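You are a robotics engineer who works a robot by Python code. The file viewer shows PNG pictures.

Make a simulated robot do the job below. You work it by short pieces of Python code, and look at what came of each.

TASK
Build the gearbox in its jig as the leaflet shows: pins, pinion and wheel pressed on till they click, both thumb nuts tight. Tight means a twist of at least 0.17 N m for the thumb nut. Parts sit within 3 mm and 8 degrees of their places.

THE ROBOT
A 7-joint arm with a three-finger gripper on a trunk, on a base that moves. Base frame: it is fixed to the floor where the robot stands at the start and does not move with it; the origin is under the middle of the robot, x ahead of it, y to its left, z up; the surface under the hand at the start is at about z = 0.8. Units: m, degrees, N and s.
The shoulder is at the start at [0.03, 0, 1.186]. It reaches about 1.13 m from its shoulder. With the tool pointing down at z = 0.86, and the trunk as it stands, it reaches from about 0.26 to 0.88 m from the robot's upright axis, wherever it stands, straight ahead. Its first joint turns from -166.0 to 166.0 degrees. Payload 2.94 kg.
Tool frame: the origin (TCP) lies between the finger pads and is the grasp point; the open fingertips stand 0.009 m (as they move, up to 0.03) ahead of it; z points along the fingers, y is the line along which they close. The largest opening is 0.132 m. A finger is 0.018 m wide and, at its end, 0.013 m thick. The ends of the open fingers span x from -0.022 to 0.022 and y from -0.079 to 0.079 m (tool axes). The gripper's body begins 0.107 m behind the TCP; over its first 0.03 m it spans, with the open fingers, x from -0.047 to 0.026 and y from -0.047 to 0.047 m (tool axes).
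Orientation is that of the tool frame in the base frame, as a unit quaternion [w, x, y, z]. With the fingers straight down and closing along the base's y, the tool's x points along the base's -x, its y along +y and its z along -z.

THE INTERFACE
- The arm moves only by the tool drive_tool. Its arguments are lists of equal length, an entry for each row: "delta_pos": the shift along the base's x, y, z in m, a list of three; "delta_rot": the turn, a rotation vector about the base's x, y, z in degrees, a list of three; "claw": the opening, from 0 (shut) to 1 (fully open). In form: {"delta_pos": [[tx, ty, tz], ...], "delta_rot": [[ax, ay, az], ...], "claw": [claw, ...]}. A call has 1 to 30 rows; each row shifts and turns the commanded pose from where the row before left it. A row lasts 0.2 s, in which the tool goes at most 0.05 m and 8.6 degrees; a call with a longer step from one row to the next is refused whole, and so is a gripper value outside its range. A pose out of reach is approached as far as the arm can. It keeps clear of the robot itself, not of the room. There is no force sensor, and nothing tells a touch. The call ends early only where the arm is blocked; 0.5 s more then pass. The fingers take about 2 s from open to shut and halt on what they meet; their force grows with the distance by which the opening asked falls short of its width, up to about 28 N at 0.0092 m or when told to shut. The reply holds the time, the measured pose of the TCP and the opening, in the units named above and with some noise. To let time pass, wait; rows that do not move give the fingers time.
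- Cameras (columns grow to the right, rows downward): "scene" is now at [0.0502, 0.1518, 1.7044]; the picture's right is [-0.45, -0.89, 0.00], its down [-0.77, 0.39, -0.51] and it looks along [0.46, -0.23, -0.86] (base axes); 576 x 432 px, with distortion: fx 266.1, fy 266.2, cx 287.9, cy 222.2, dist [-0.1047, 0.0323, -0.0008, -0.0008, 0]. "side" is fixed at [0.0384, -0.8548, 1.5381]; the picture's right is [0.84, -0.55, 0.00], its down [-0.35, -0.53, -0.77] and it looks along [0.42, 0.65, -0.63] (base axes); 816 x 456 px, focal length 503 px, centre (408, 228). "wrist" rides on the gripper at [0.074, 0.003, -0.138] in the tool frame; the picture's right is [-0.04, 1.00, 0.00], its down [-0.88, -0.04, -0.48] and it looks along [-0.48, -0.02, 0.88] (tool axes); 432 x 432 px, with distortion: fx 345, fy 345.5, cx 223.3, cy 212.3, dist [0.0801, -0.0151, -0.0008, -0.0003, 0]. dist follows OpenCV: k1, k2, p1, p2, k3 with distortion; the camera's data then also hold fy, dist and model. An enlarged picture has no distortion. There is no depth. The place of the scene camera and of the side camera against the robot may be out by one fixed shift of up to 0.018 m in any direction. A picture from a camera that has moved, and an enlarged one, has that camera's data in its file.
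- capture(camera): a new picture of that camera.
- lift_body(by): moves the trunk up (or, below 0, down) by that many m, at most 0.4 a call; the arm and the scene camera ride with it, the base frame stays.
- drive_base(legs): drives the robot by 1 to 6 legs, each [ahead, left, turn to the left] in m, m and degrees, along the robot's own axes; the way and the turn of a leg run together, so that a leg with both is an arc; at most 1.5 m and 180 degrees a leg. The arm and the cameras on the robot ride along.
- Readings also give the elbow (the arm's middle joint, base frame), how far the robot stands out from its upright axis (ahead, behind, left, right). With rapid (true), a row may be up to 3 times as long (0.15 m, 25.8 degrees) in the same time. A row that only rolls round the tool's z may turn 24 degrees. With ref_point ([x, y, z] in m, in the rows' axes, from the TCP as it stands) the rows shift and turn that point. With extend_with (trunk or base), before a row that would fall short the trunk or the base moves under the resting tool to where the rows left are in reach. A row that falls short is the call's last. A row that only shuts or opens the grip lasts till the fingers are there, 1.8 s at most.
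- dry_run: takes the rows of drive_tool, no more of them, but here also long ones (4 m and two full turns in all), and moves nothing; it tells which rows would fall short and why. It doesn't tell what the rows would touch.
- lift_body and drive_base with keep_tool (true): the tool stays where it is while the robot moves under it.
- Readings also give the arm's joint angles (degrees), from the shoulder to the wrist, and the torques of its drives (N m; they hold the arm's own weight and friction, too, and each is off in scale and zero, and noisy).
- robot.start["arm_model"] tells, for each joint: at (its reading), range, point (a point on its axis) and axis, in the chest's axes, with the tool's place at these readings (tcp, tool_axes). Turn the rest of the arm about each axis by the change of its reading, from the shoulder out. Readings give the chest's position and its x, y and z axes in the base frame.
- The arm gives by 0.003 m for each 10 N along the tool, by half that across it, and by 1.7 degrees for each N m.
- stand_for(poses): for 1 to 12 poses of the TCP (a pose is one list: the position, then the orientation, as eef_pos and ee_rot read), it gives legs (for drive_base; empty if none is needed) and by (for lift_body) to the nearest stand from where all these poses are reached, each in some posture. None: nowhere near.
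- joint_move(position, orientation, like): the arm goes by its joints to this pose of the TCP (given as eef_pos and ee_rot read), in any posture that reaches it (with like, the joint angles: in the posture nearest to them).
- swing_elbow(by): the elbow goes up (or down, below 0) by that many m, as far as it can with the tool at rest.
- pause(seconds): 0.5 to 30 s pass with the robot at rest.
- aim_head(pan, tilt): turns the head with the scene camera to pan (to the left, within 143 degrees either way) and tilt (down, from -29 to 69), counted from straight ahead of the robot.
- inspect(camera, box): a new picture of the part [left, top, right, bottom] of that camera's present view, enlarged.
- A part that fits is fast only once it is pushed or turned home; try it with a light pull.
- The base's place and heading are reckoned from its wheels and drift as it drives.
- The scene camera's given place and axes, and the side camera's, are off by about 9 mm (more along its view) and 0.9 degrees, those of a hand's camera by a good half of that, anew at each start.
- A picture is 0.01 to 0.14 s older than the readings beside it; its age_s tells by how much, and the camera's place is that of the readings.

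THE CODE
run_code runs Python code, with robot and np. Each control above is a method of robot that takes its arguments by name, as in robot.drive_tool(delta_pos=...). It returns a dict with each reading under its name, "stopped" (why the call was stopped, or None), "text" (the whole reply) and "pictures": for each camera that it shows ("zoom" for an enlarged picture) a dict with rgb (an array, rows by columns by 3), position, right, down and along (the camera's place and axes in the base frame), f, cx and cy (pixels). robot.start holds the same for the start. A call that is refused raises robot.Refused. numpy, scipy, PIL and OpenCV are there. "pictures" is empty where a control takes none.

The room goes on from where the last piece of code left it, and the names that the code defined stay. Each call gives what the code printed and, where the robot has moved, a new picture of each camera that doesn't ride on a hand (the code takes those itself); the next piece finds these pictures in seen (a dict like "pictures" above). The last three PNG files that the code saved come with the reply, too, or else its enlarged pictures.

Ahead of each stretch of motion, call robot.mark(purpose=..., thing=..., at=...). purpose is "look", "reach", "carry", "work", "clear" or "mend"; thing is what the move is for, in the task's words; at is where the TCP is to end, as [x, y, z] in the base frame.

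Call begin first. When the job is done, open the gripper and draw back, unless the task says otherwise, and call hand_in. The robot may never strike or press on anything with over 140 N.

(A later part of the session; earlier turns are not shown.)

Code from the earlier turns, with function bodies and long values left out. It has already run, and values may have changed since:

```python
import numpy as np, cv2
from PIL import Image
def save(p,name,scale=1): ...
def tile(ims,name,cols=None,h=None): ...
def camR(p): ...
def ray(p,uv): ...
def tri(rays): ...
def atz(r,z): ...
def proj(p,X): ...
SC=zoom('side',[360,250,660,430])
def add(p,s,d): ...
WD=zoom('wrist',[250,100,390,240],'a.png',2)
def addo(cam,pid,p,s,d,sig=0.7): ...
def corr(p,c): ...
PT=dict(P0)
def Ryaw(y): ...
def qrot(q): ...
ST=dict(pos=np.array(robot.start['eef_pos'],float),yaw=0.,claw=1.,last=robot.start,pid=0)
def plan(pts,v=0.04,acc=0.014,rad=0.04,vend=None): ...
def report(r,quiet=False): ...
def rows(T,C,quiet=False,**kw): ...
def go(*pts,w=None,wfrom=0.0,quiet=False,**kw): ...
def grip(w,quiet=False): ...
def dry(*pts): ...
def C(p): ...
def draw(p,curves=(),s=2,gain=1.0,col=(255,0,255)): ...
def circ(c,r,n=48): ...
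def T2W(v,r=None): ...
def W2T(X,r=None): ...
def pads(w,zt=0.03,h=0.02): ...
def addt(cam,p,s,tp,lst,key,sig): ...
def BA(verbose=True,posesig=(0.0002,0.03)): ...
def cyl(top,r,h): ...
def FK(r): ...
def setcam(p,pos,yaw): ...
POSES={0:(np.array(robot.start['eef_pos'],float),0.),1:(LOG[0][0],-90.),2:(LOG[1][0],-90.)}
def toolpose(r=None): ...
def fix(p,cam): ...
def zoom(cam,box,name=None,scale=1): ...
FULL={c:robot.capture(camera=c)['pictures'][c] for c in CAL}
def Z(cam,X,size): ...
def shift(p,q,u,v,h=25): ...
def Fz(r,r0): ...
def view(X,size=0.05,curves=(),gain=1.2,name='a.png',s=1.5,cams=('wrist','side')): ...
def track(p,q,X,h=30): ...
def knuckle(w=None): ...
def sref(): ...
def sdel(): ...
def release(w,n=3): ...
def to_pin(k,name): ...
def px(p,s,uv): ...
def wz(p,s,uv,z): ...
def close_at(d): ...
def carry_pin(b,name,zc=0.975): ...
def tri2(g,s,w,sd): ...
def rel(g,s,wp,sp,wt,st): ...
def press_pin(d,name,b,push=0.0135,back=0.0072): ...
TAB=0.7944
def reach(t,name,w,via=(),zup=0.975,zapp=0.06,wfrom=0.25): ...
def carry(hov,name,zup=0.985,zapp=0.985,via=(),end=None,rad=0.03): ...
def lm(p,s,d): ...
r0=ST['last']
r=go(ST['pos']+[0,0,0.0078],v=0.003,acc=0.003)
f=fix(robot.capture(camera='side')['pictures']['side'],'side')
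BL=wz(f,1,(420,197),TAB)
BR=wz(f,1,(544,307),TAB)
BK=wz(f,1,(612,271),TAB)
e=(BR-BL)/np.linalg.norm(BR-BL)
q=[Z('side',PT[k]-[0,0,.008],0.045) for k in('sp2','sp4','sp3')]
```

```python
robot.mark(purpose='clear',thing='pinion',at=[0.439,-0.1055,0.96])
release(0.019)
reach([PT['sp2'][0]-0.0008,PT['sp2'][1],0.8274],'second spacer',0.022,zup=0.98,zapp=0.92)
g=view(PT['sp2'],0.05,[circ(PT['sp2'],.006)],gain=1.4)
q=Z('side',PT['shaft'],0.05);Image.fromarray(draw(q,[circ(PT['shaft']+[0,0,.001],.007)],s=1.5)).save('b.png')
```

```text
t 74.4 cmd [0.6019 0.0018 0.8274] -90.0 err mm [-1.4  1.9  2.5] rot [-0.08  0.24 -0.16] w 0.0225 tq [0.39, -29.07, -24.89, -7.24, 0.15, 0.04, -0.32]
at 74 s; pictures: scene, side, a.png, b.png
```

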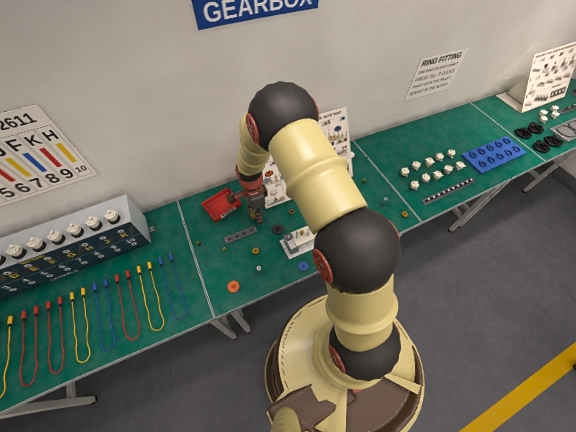

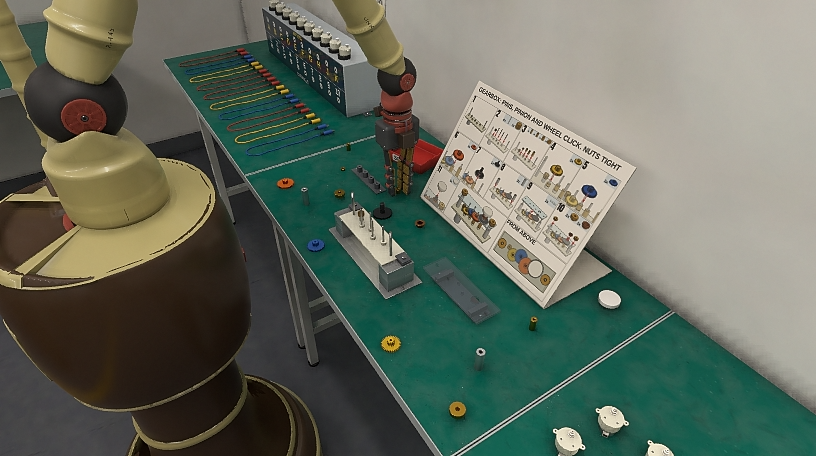

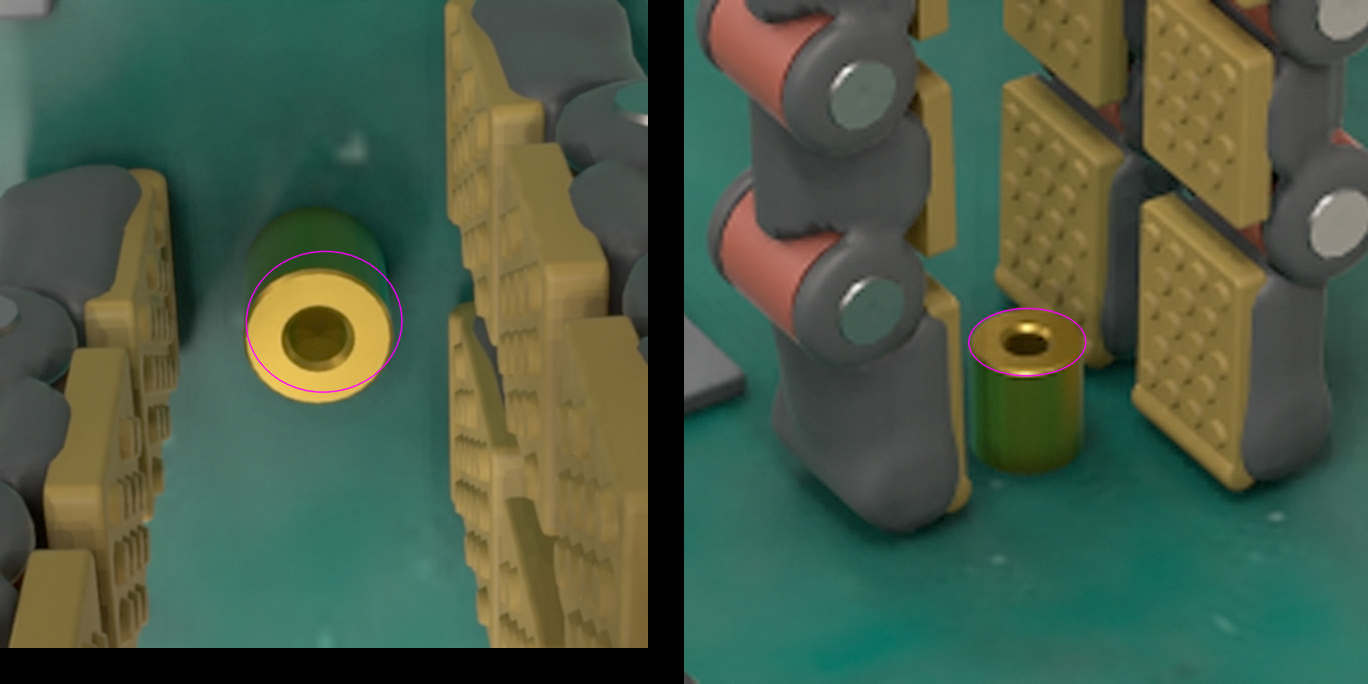

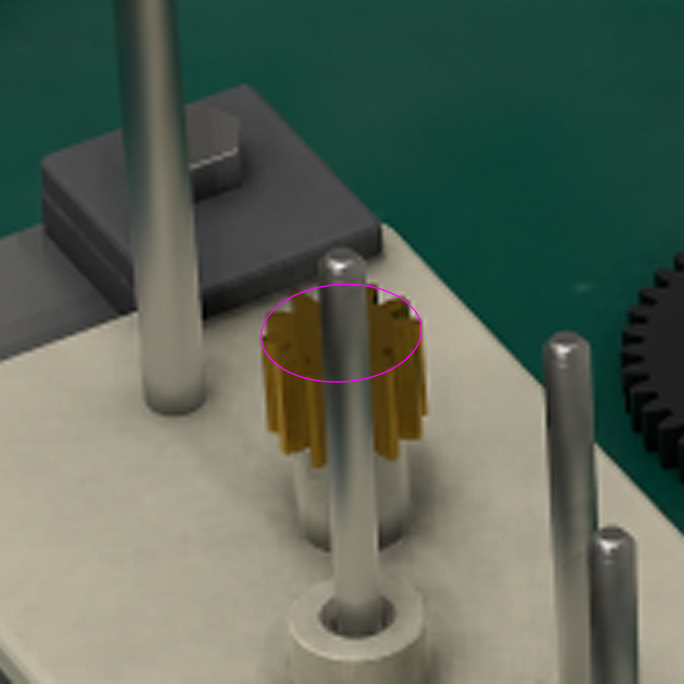

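```python
X=wz(g[0],1.5,(318,337),PT['sp2'][2]);print(W2T(X)*1e3)
close_at(np.array([0,X[1]-ST['pos'][1],0]))
for i in'1234': PT['t'+i]=PT['b'+i]+[0,0,0.039]
PT['t1']+=[0.0004,-0.0002,0];PT['t3']+=[0.0006,-0.0003,0]
H=dict(top=ST['pos'][2]-PT['sp2'][2],bot=ST['pos'][2]-TAB)
hov=PT['t2']+[-0.0008,0,0.018+H['bot']]
carry(hov,'second spacer',zup=0.93,zapp=0.975,via=[[0.49,-0.12,0.975]],end=PT['b2']+[0,0,H['bot']],rad=0.025)
g=view(PT['t2']+[0,0,0.008],0.04,[PT['t2'],PT['t1']],s=2,gain=1.3)
```

```text
[-1.2223  0.3216 19.8798]
t 75.7 cmd [0.6019 0.0006 0.8274] -90.0 err mm [-2.   2.2  3.6] rot [-0.08  0.24 -0.16] w 0.0089 tq [0.19, -29.03, -25.13, -7.63, 0.12, 0.16, -0.33] 
t 79.2 cmd [ 0.4383 -0.1465  0.9492] -90.0 err mm [-1.6  2.5  2.7] rot [-0.08  0.24 -0.16] w 0.0089 tq [0.58, -19.09, -22.56, -8.31, 0.23, 0.08, -0.34]
at 79 s; pictures: scene, side, a.png
```

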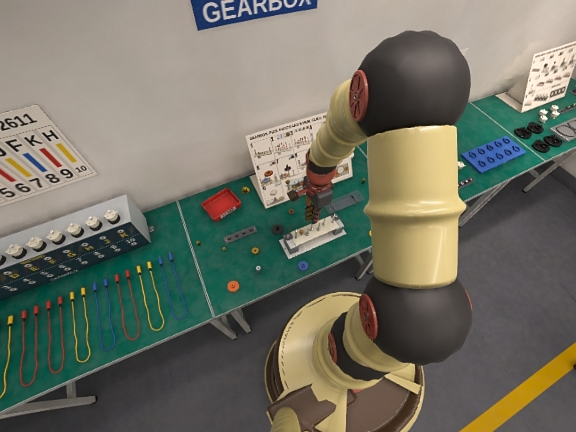

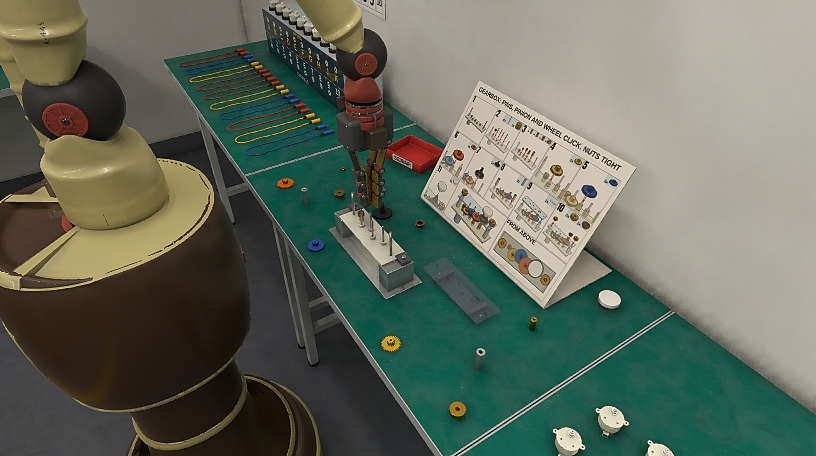

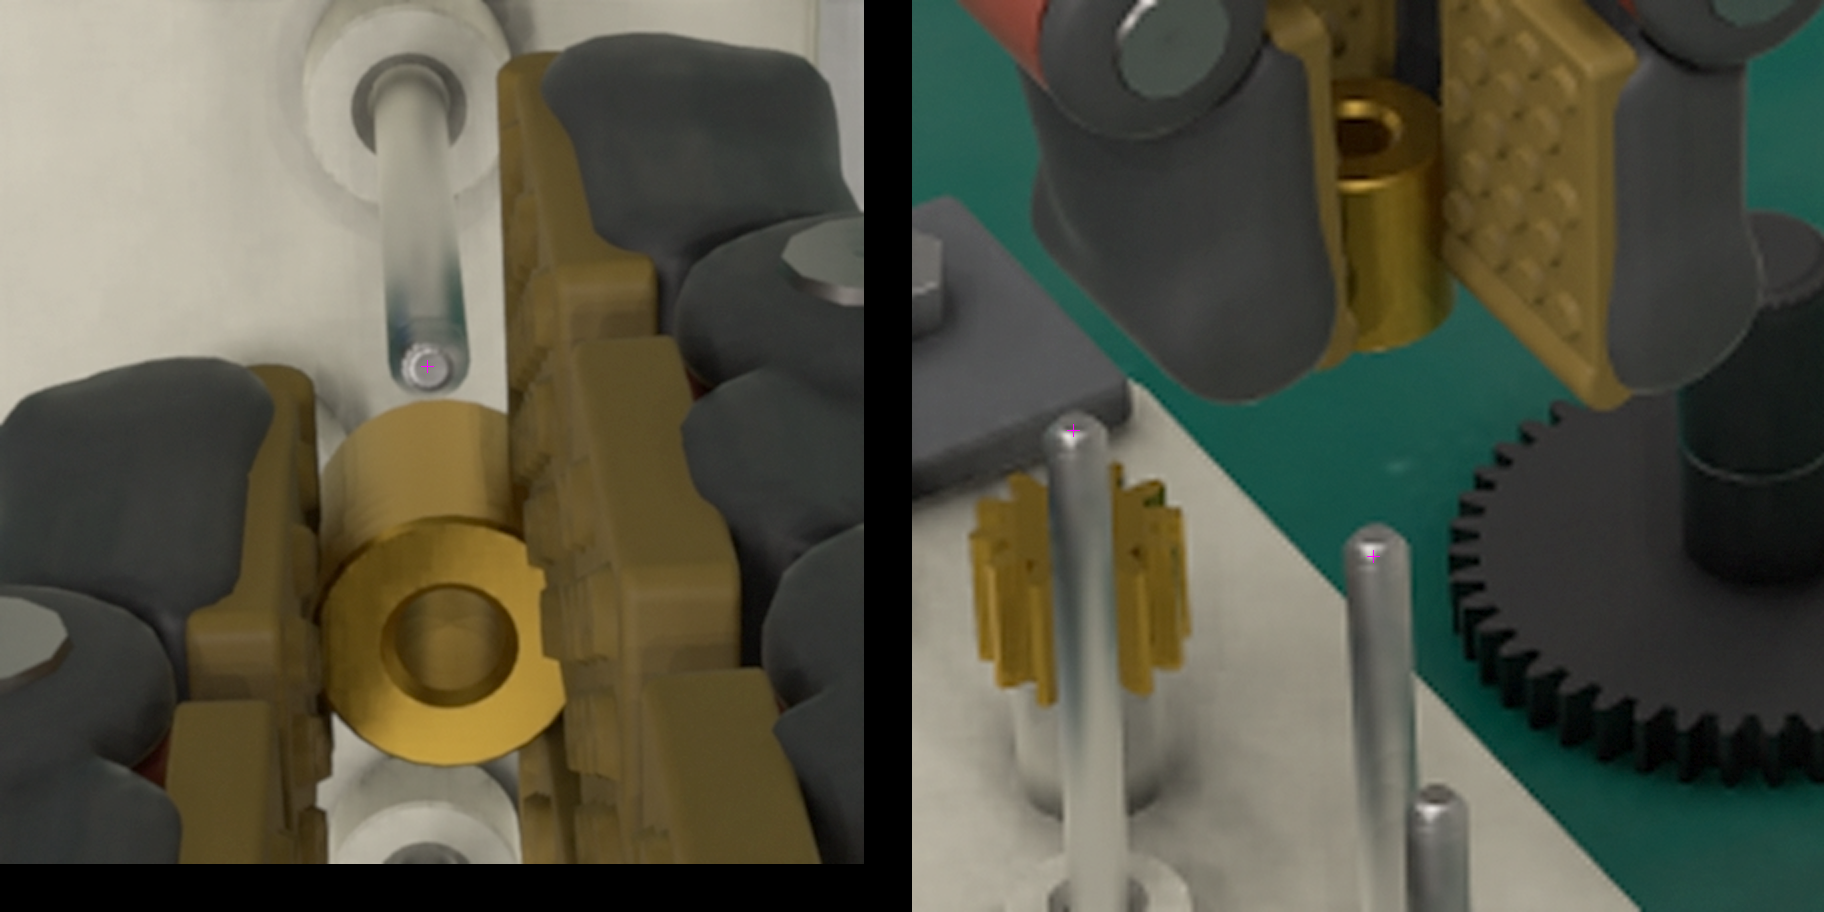

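```python
d=rel(g,2,(449,645),(1358,131),(427,368),(1376,535))
print('spacer in tool',W2T(wz(g[0],2,(449,645),ST['pos'][2]-H['top']))*1e3)
print('boss',wz(g[0],2,(408,104),PT['b2'][2])-PT['b2'],'top at 40',wz(g[0],2,(427,368),PT['b2'][2]+.04)-PT['b2'])
```

```text
part [ 0.4396 -0.146   0.9308] target [ 0.4393 -0.1462  0.8995] target-part mm [ -0.3045  -0.1955 -31.2151] gaps 0.62 0.48
spacer in tool [-0.0171  1.0321 19.8798]
boss [-0.0002  0.0003  0.    ] top at 40 [-0.      0.0003  0.04  ]
at 79 s; pictures: none, as the robot has not moved
```

```python
for i in'1234': PT['t'+i]=PT['t'+i]+[0,0,0.001]
def lower(d,z,v=0.008):
    r0=ST['last'];p0=ST['pos'].copy();t=np.array([p0[0]+d[0],p0[1]+d[1],z])
    r=go([t[0],t[1],p0[2]-0.008],t,v=v,acc=0.004,rad=0.004,vend=0.002);print('F',Fz(r,r0));return r
lower([-0.0003,0.0],PT['b2'][2]+H['bot']+0.0005)
g=view(PT['b2']+[0,0,0.012],0.06,[circ(PT['b2']+[0,0,.013],.0057)],gain=1.3)
```

```text
t 81.4 cmd [ 0.438  -0.1465  0.8927] -90.0 err mm [-1.8  1.3  3.3] rot [-0.08  0.24 -0.16] w 0.0089 tq [-0.37, -21.23, -22.19, -6.64, 0.07, 0.09, -0.29] 
F [ 0.4 -1.3 -1.8]
at 81 s; pictures: scene, side, a.png
```

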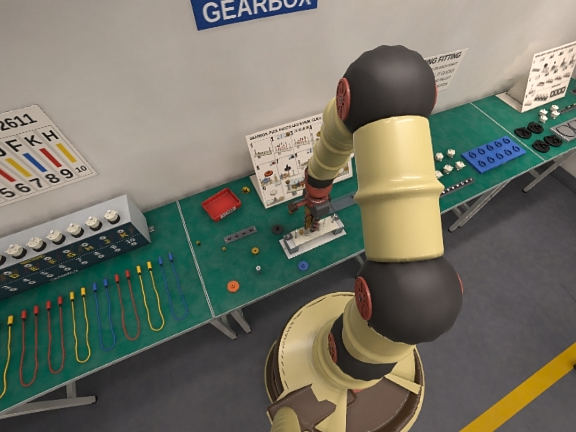

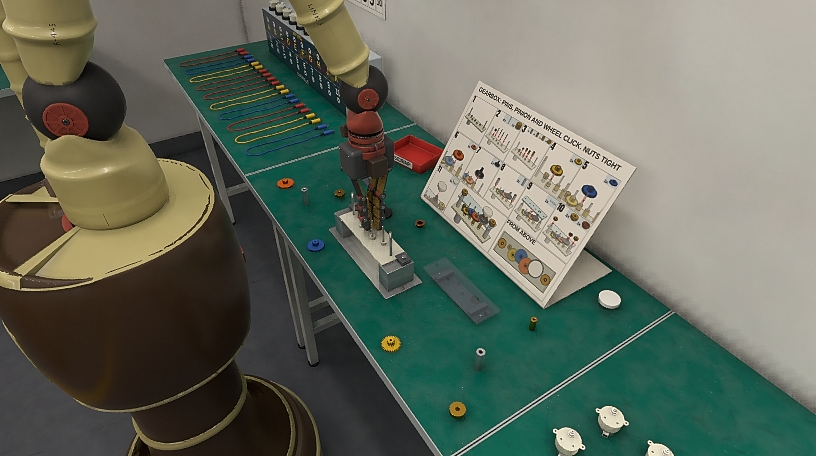

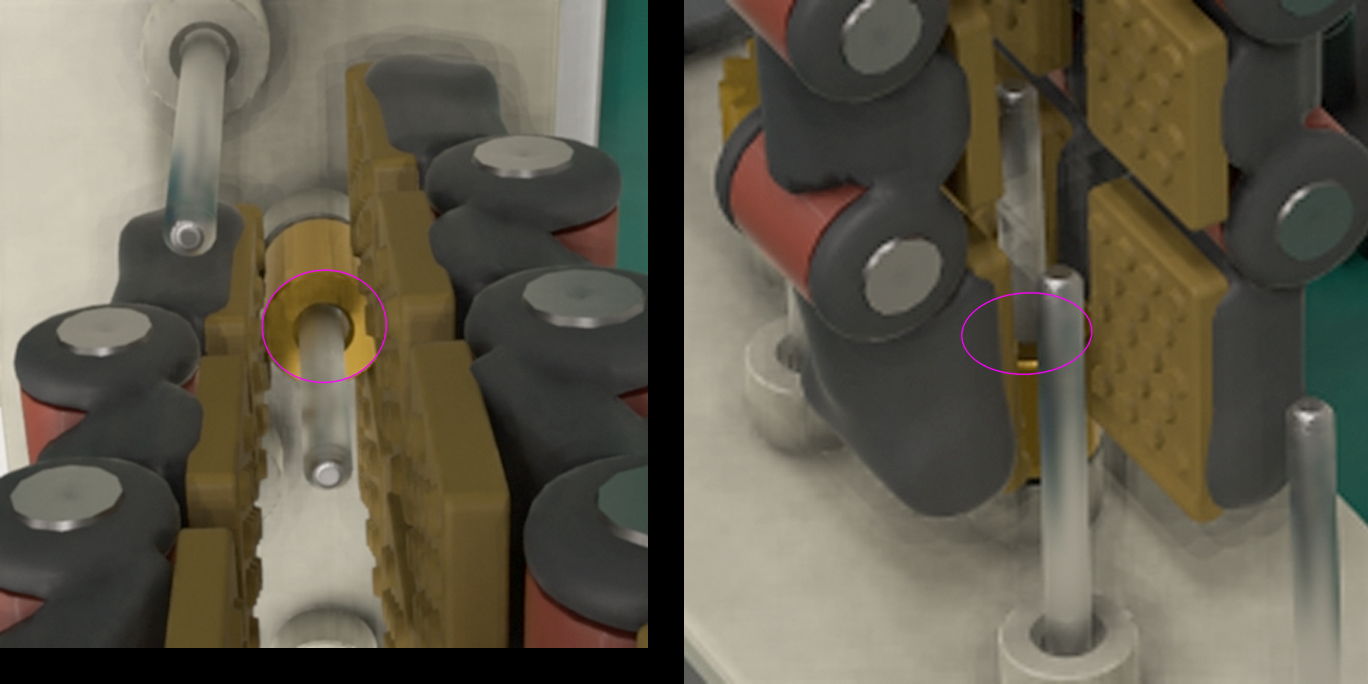

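```python
robot.mark(purpose='clear',thing='second spacer',at=[0.438,-0.1465,0.96])
release(0.018)
reach([PT['sp4'][0]-0.001,PT['sp4'][1],0.836],'fourth spacer',0.024,zup=0.985,zapp=0.92)
g=view(PT['sp4'],0.05,[circ(PT['sp4'],.0057)],gain=1.4)
f=fix(robot.capture(camera='wrist')['pictures']['wrist'],'wrist');save(f,'b.png',1.5)
```

```text
t 87.3 cmd [ 0.5715 -0.4901  0.836 ] -90.0 err mm [-0.7  2.4  3.4] rot [-0.08  0.08 -0.16] w 0.024 tq [-0.12, -36.43, -28.31, -10.42, 0.11, 0.18, -0.28]
at 87 s; pictures: scene, side, a.png, b.png
```

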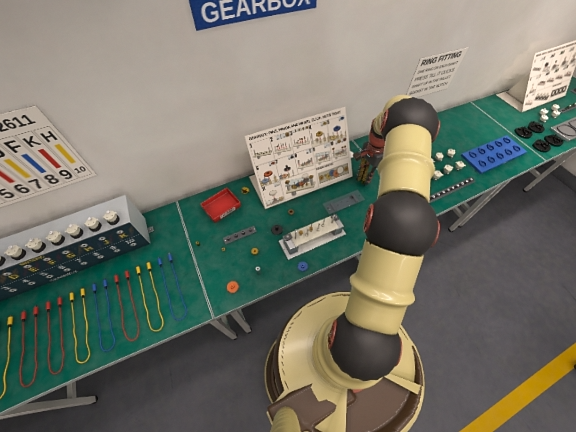

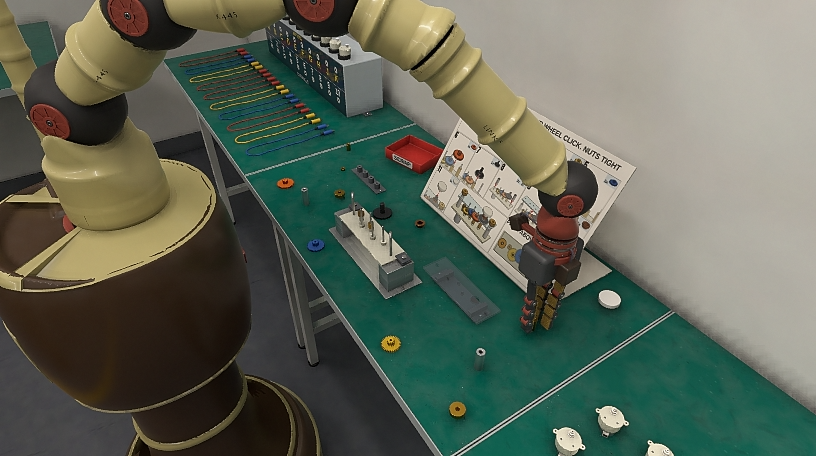

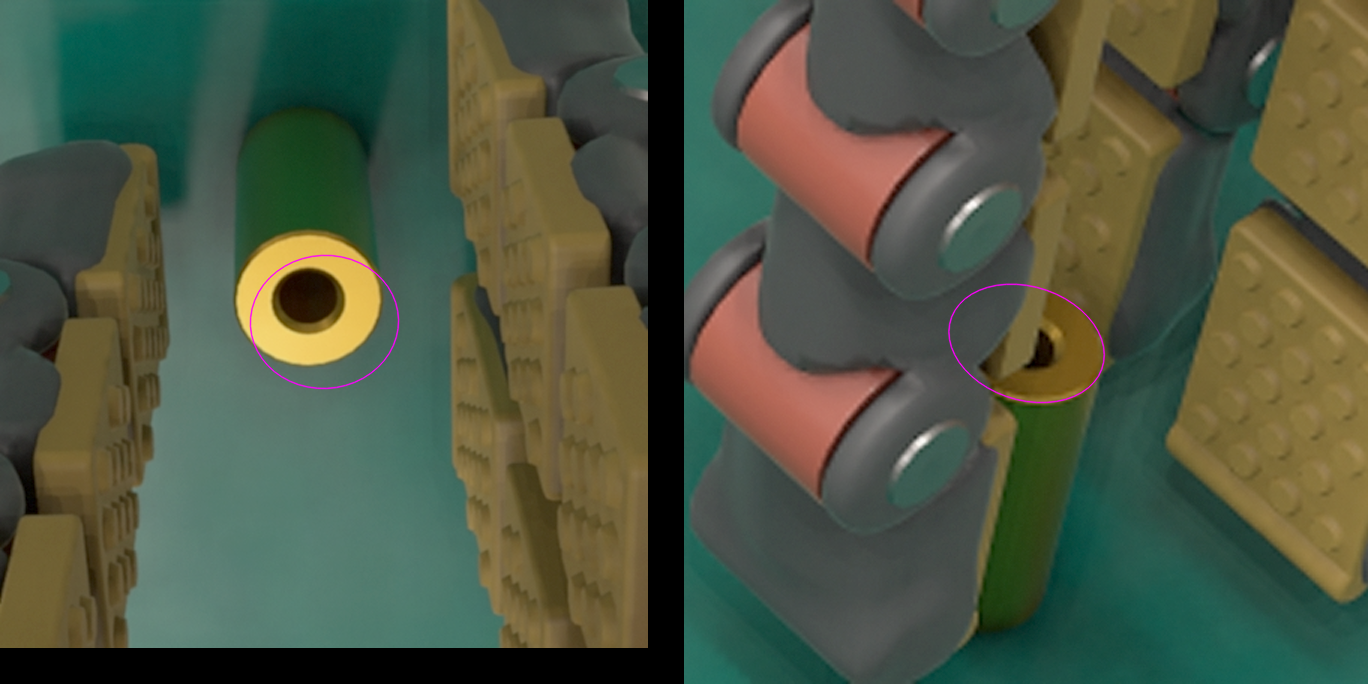

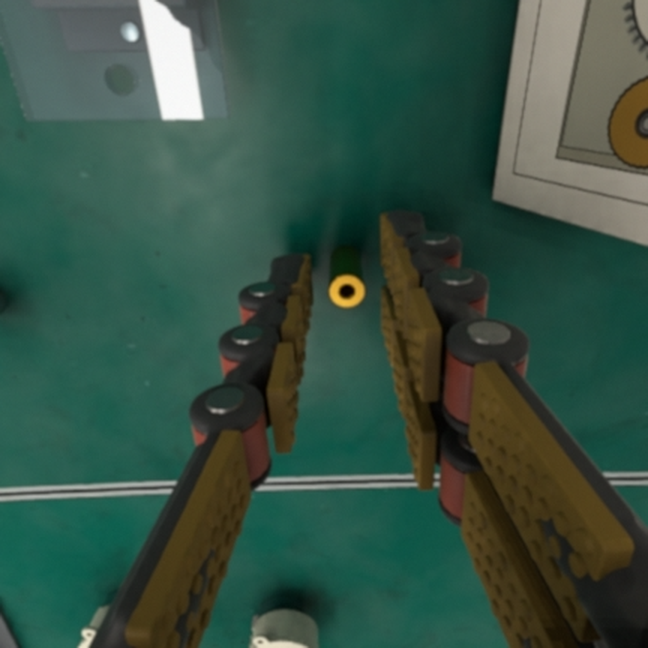

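```python
X=wz(g[0],1.5,(308,300),PT['sp4'][2]);print(W2T(X)*1e3)
addo('wrist',ST['pid'],g[0],1.5,dict(sp4=(308,300)),1.5)
CR=Z('wrist',PT['cR'],0.07);CRpid=ST['pid'];Image.fromarray(draw(CR,[PT['cR']],s=1.5,gain=1.6)).save('b.png')
close_at(np.array([X[0]-0.001-ST['pos'][0],X[1]-ST['pos'][1],0]))
H=dict(top=ST['pos'][2]-PT['sp4'][2],bot=ST['pos'][2]-TAB)
hov=PT['t4']+[-0.001,0,0.018+H['bot']]
carry(hov,'fourth spacer',zup=0.93,zapp=0.985,via=[[0.48,-0.24,0.985]],end=PT['b4']+[0,0,H['bot']],rad=0.025)
g=view(PT['t4']+[0,0,0.018],0.05,[PT['t4'],PT['t3']],s=2,gain=1.3)
```

```text
[ 1.9742 -0.1556 14.6909]
t 88.5 cmd [ 0.5704 -0.4882  0.836 ] -90.0 err mm [-1.3  1.8  4.6] rot [ 0.08  0.08 -0.16] w 0.0091 tq [0.02, -36.88, -28.61, -10.48, 0.19, 0.14, -0.33] 
t 92.2 cmd [ 0.4369 -0.197   0.9589] -90.0 err mm [-1.5  2.3  3.4] rot [-0.    0.16 -0.16] w 0.0091 tq [0.1, -20.13, -23.36, -7.74, 0.07, 0.11, -0.32]
at 92 s; pictures: scene, side, b.png, a.png
```

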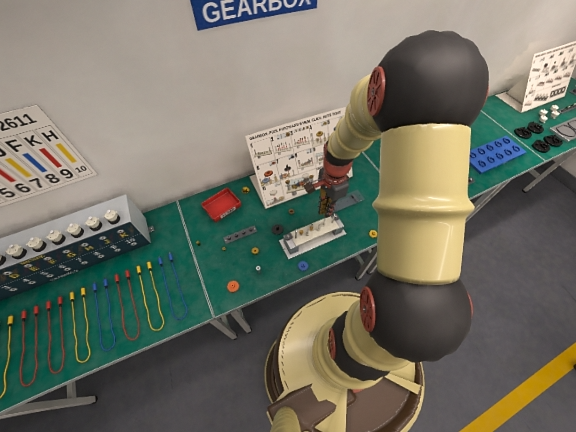

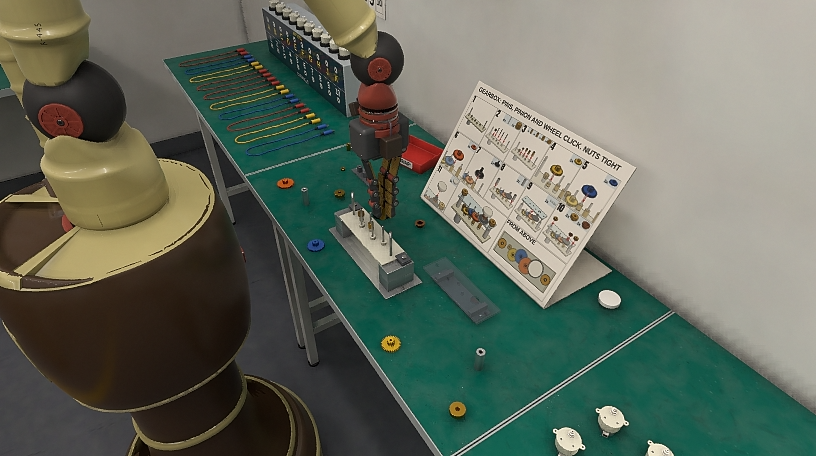

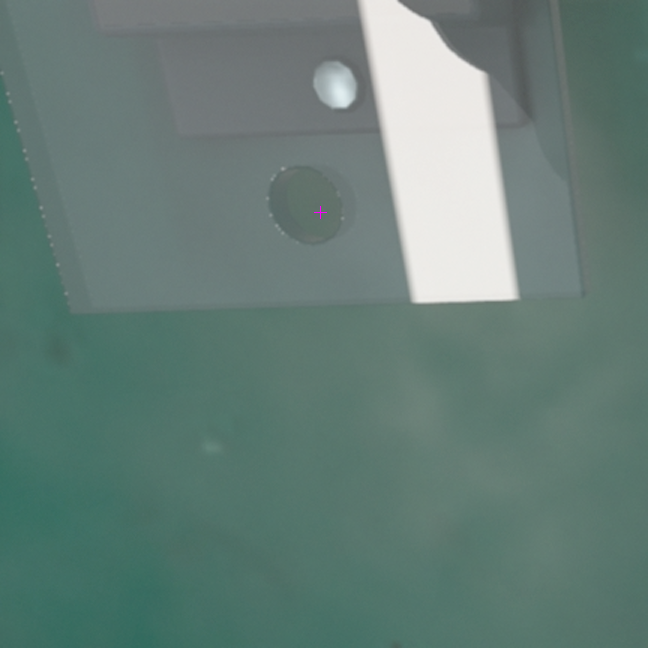

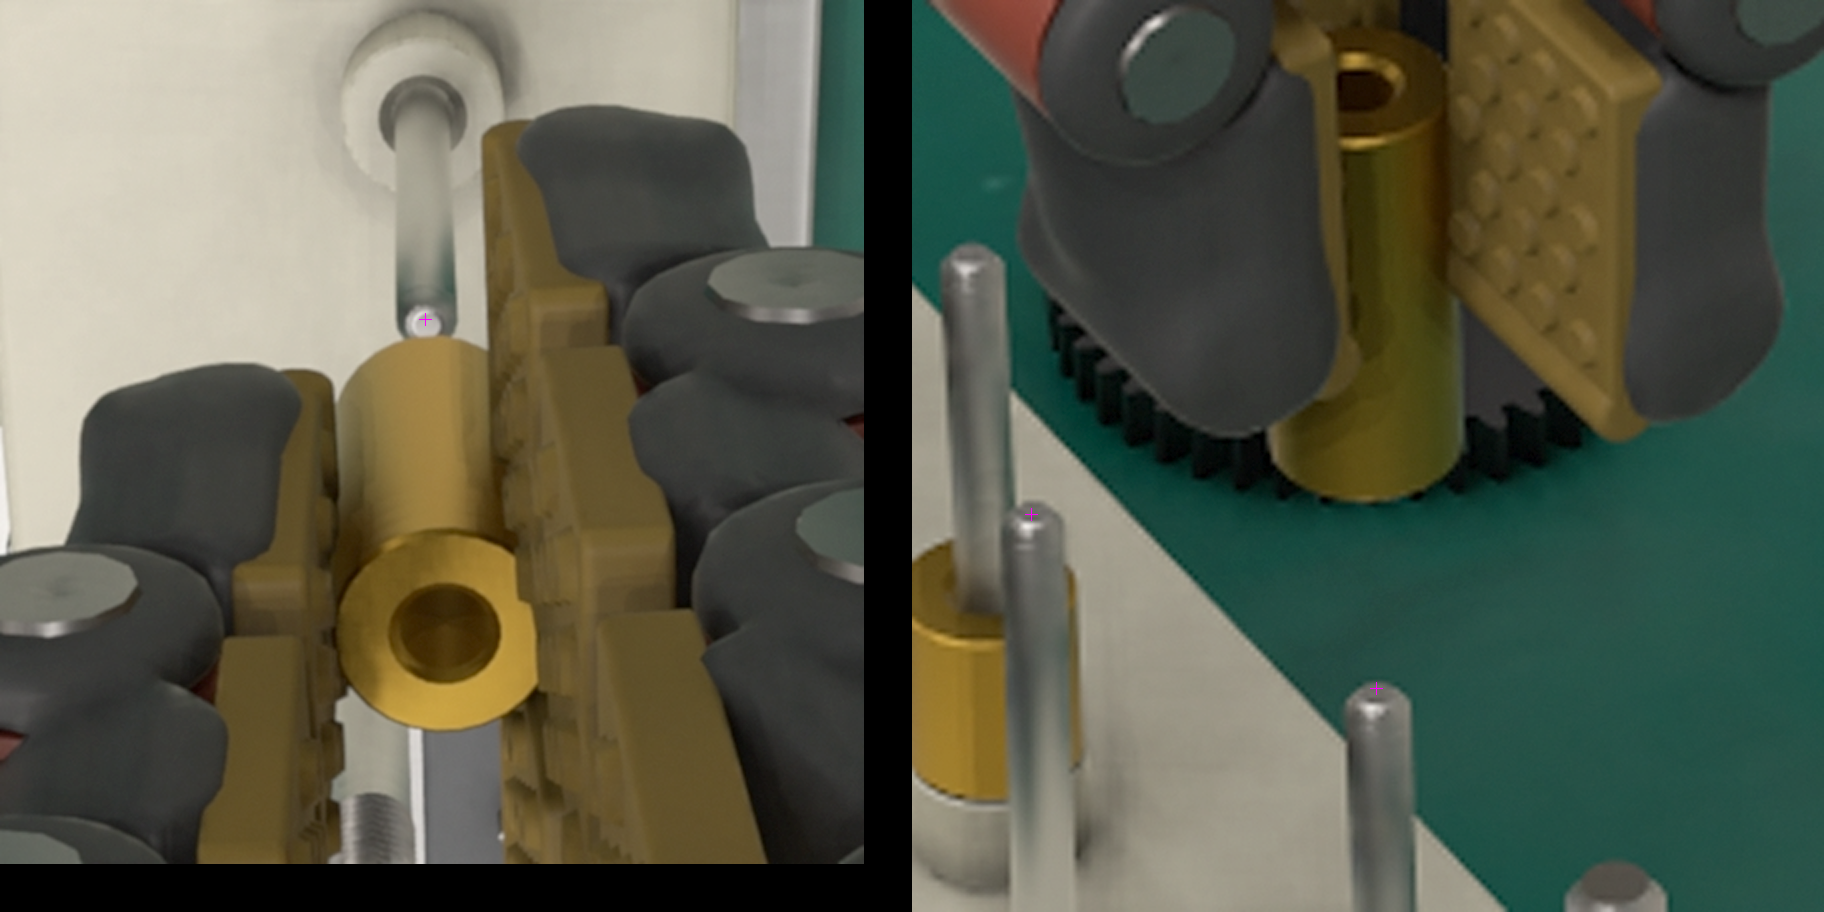

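```python
addo('wrist',CRpid,CR,1.5,dict(cR=(305,205)),2)
d=rel(g,2,(444,633),(1358,85),(424,324),(1377,693))
assert np.abs(d[:2]).max()<0.0015
lower(d,PT['b4'][2]+H['bot']+0.0005)
g=view(PT['b4']+[0,0,0.02],0.06,[circ(PT['b4']+[0,0,.027],.0057)],gain=1.3)
```

```text
part [ 0.4381 -0.1966  0.9449] target [ 0.4378 -0.1974  0.8992] target-part mm [ -0.2938  -0.7334 -45.7126] gaps 0.42 0.08
t 94.8 cmd [ 0.4366 -0.1977  0.9014] -90.0 err mm [-0.7  2.6  4.7] rot [ 0.08  0.08 -0.16] w 0.0091 tq [-0.1, -20.85, -22.81, -7.06, 0.01, 0.2, -0.28] 
F [ 0.5 -0.4 -0.4]
at 95 s; pictures: scene, side, a.png
```

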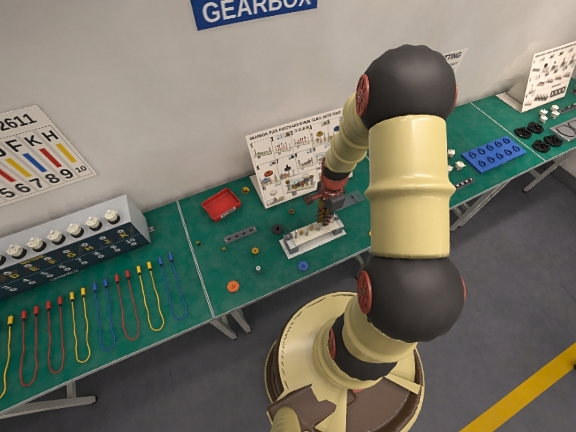

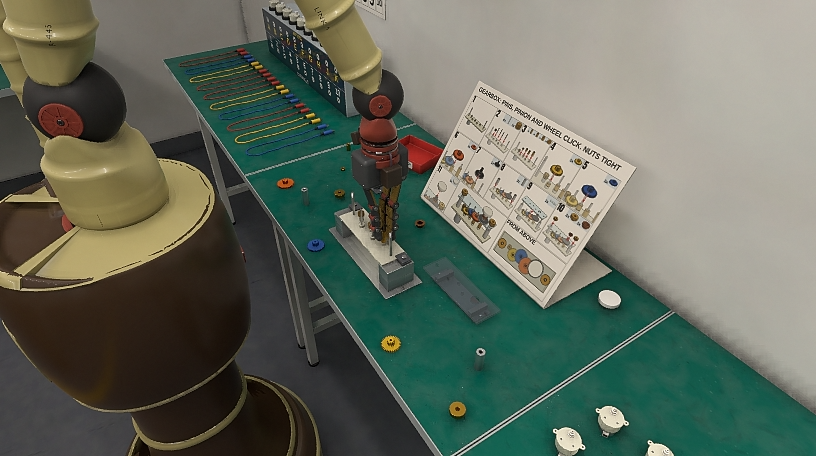

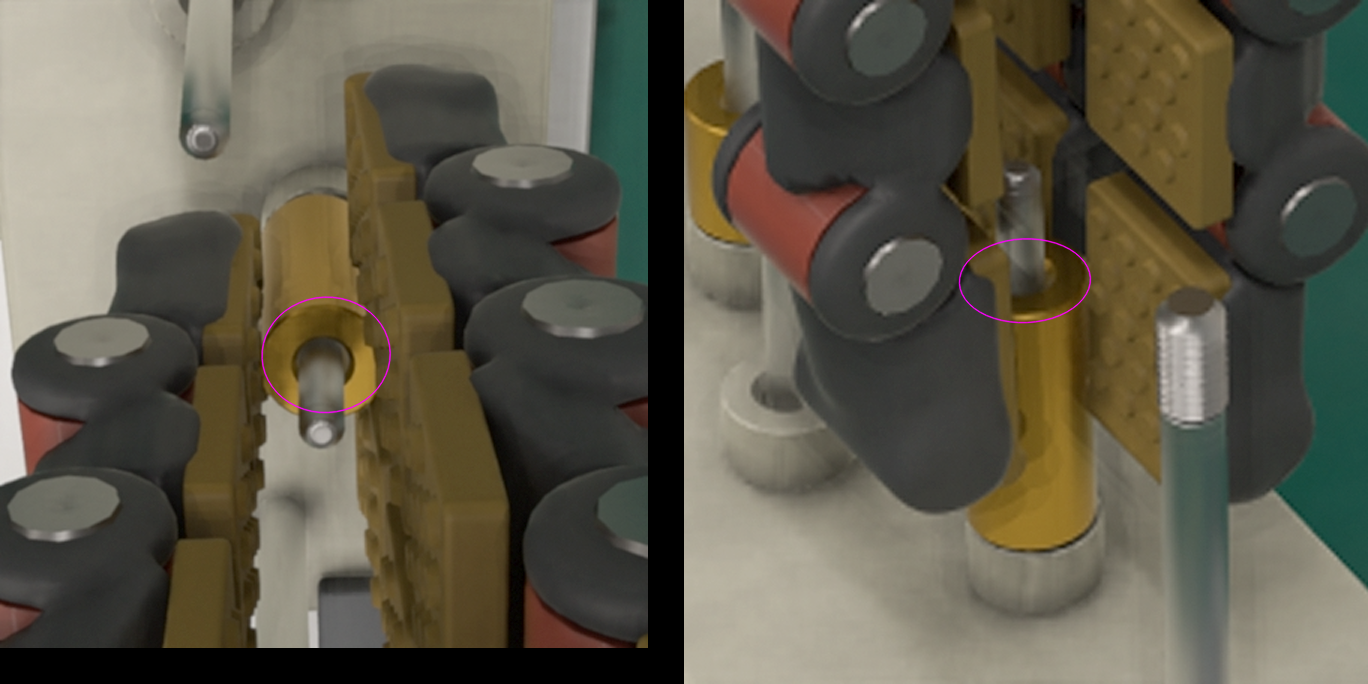

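```python
def tcp_for(X,yaw,z,ty=0.001,tx=0.0):
    o=Ryaw(yaw).apply([tx,ty,0]);return np.array([X[0]-o[0],X[1]-o[1],z,yaw])
robot.mark(purpose='clear',thing='fourth spacer',at=[0.4366,-0.1977,0.96])
release(0.018)
t=tcp_for(PT['sp3']+[-0.0008,-0.001,0],0,0.8318)
reach(t,'third spacer',0.024,zup=0.985,zapp=0.93)
g=view(PT['sp3'],0.05,[circ(PT['sp3'],.0057)],gain=1.4)
```

```text
t 101.0 cmd [0.5986 0.2473 0.8318] 0.0 err mm [-2.4  0.9  3.6] rot [-0.11  0.   -0.11] w 0.0238 tq [0.42, -31.36, -26.4, -8.35, 0.21, 0.09, -0.33]
at 101 s; pictures: scene, side, a.png
```

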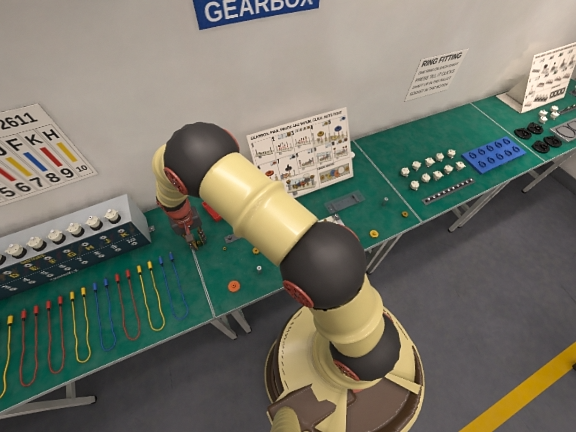

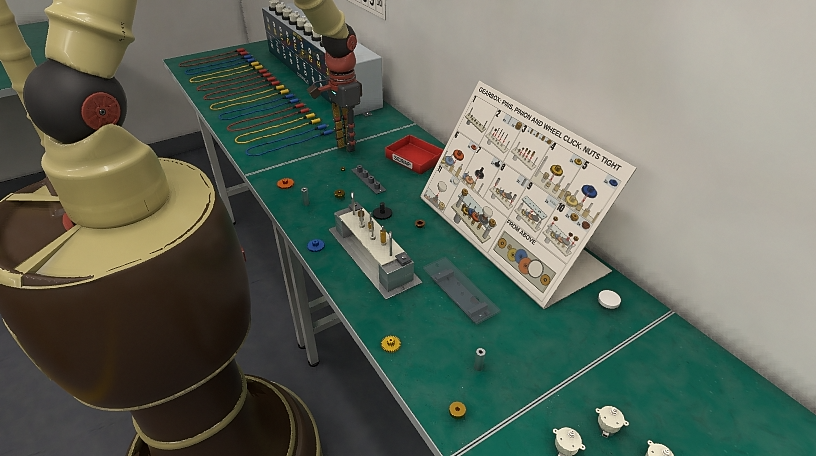

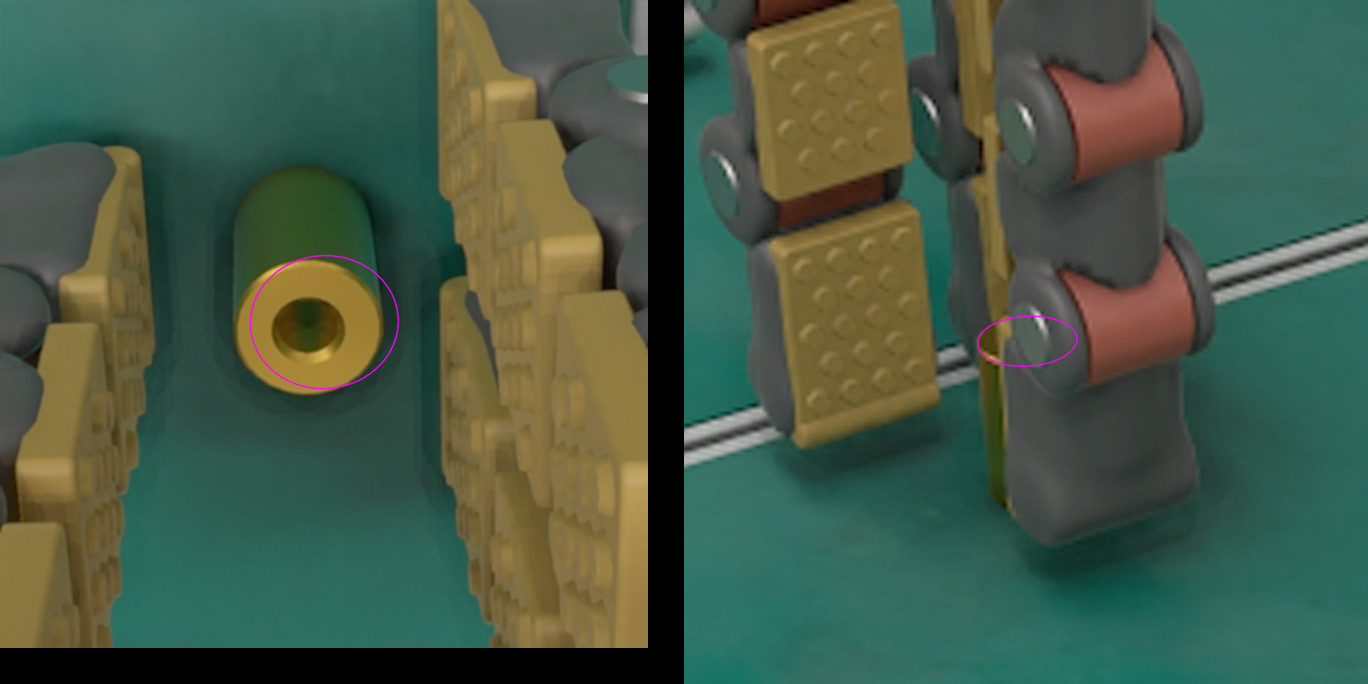

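```python
X=wz(g[0],1.5,(308,329),PT['sp3'][2]);print(W2T(X)*1e3)
addo('wrist',ST['pid'],g[0],1.5,dict(sp3=(308,329)),1.5)
f=fix(dict(FULL['side']),'side');PT['wheel']=atz(px(SC|{'cam':'side'},1.5,(990,181)),0.812);PT['nutB']=atz(px(SC|{'cam':'side'},1.5,(413,603)),0.8085);print(PT['wheel'],PT['nutB'])
Q=[Z(c,PT[k],0.07) for k in('wheel','nutB') for c in('side','scene')]
tile([draw(i,[PT['wheel'],PT['nutB']],s=1.2,gain=1.3)[:520,:520] for i in Q],'b.png',cols=2)
t=tcp_for(X,0,ST['pos'][2]);close_at(t[:3]-ST['pos'])
H=dict(top=ST['pos'][2]-PT['sp3'][2],bot=ST['pos'][2]-TAB)
hov=tcp_for(PT['t3'],90,PT['t3'][2]+0.019+H['bot'])
carry(hov,'third spacer',zup=0.93,zapp=0.985,via=[[0.47,-0.08,0.985,80]],end=PT['b3']+[0,0,H['bot']],rad=0.025)
g=view(PT['t3']+[0,0,0.014],0.05,[PT['t4'],PT['t3'],PT['t2']],s=2,gain=1.3)
```

```text
[-1.2817  0.7632 17.0274]
[ 0.7364 -0.5269  0.812 ] [ 0.3544 -0.5462  0.8085]
t 102.5 cmd [0.5998 0.2471 0.8318] 0.0 err mm [-1.3  2.5  4.8] rot [-0.11  0.   -0.11] w 0.0086 tq [-0.08, -31.55, -26.17, -8.76, 0.1, 0.13, -0.28] 
t 107.8 cmd [ 0.4301 -0.1708  0.9557] 90.0 err mm [-0.5  1.2  2.8] rot [ 0.16  0.16 -0.16] w 0.0086 tq [-0.3, -19.0, -22.68, -7.81, 0.02, 0.1, -0.29]
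at 108 s; pictures: scene, side, b.png, a.png
```

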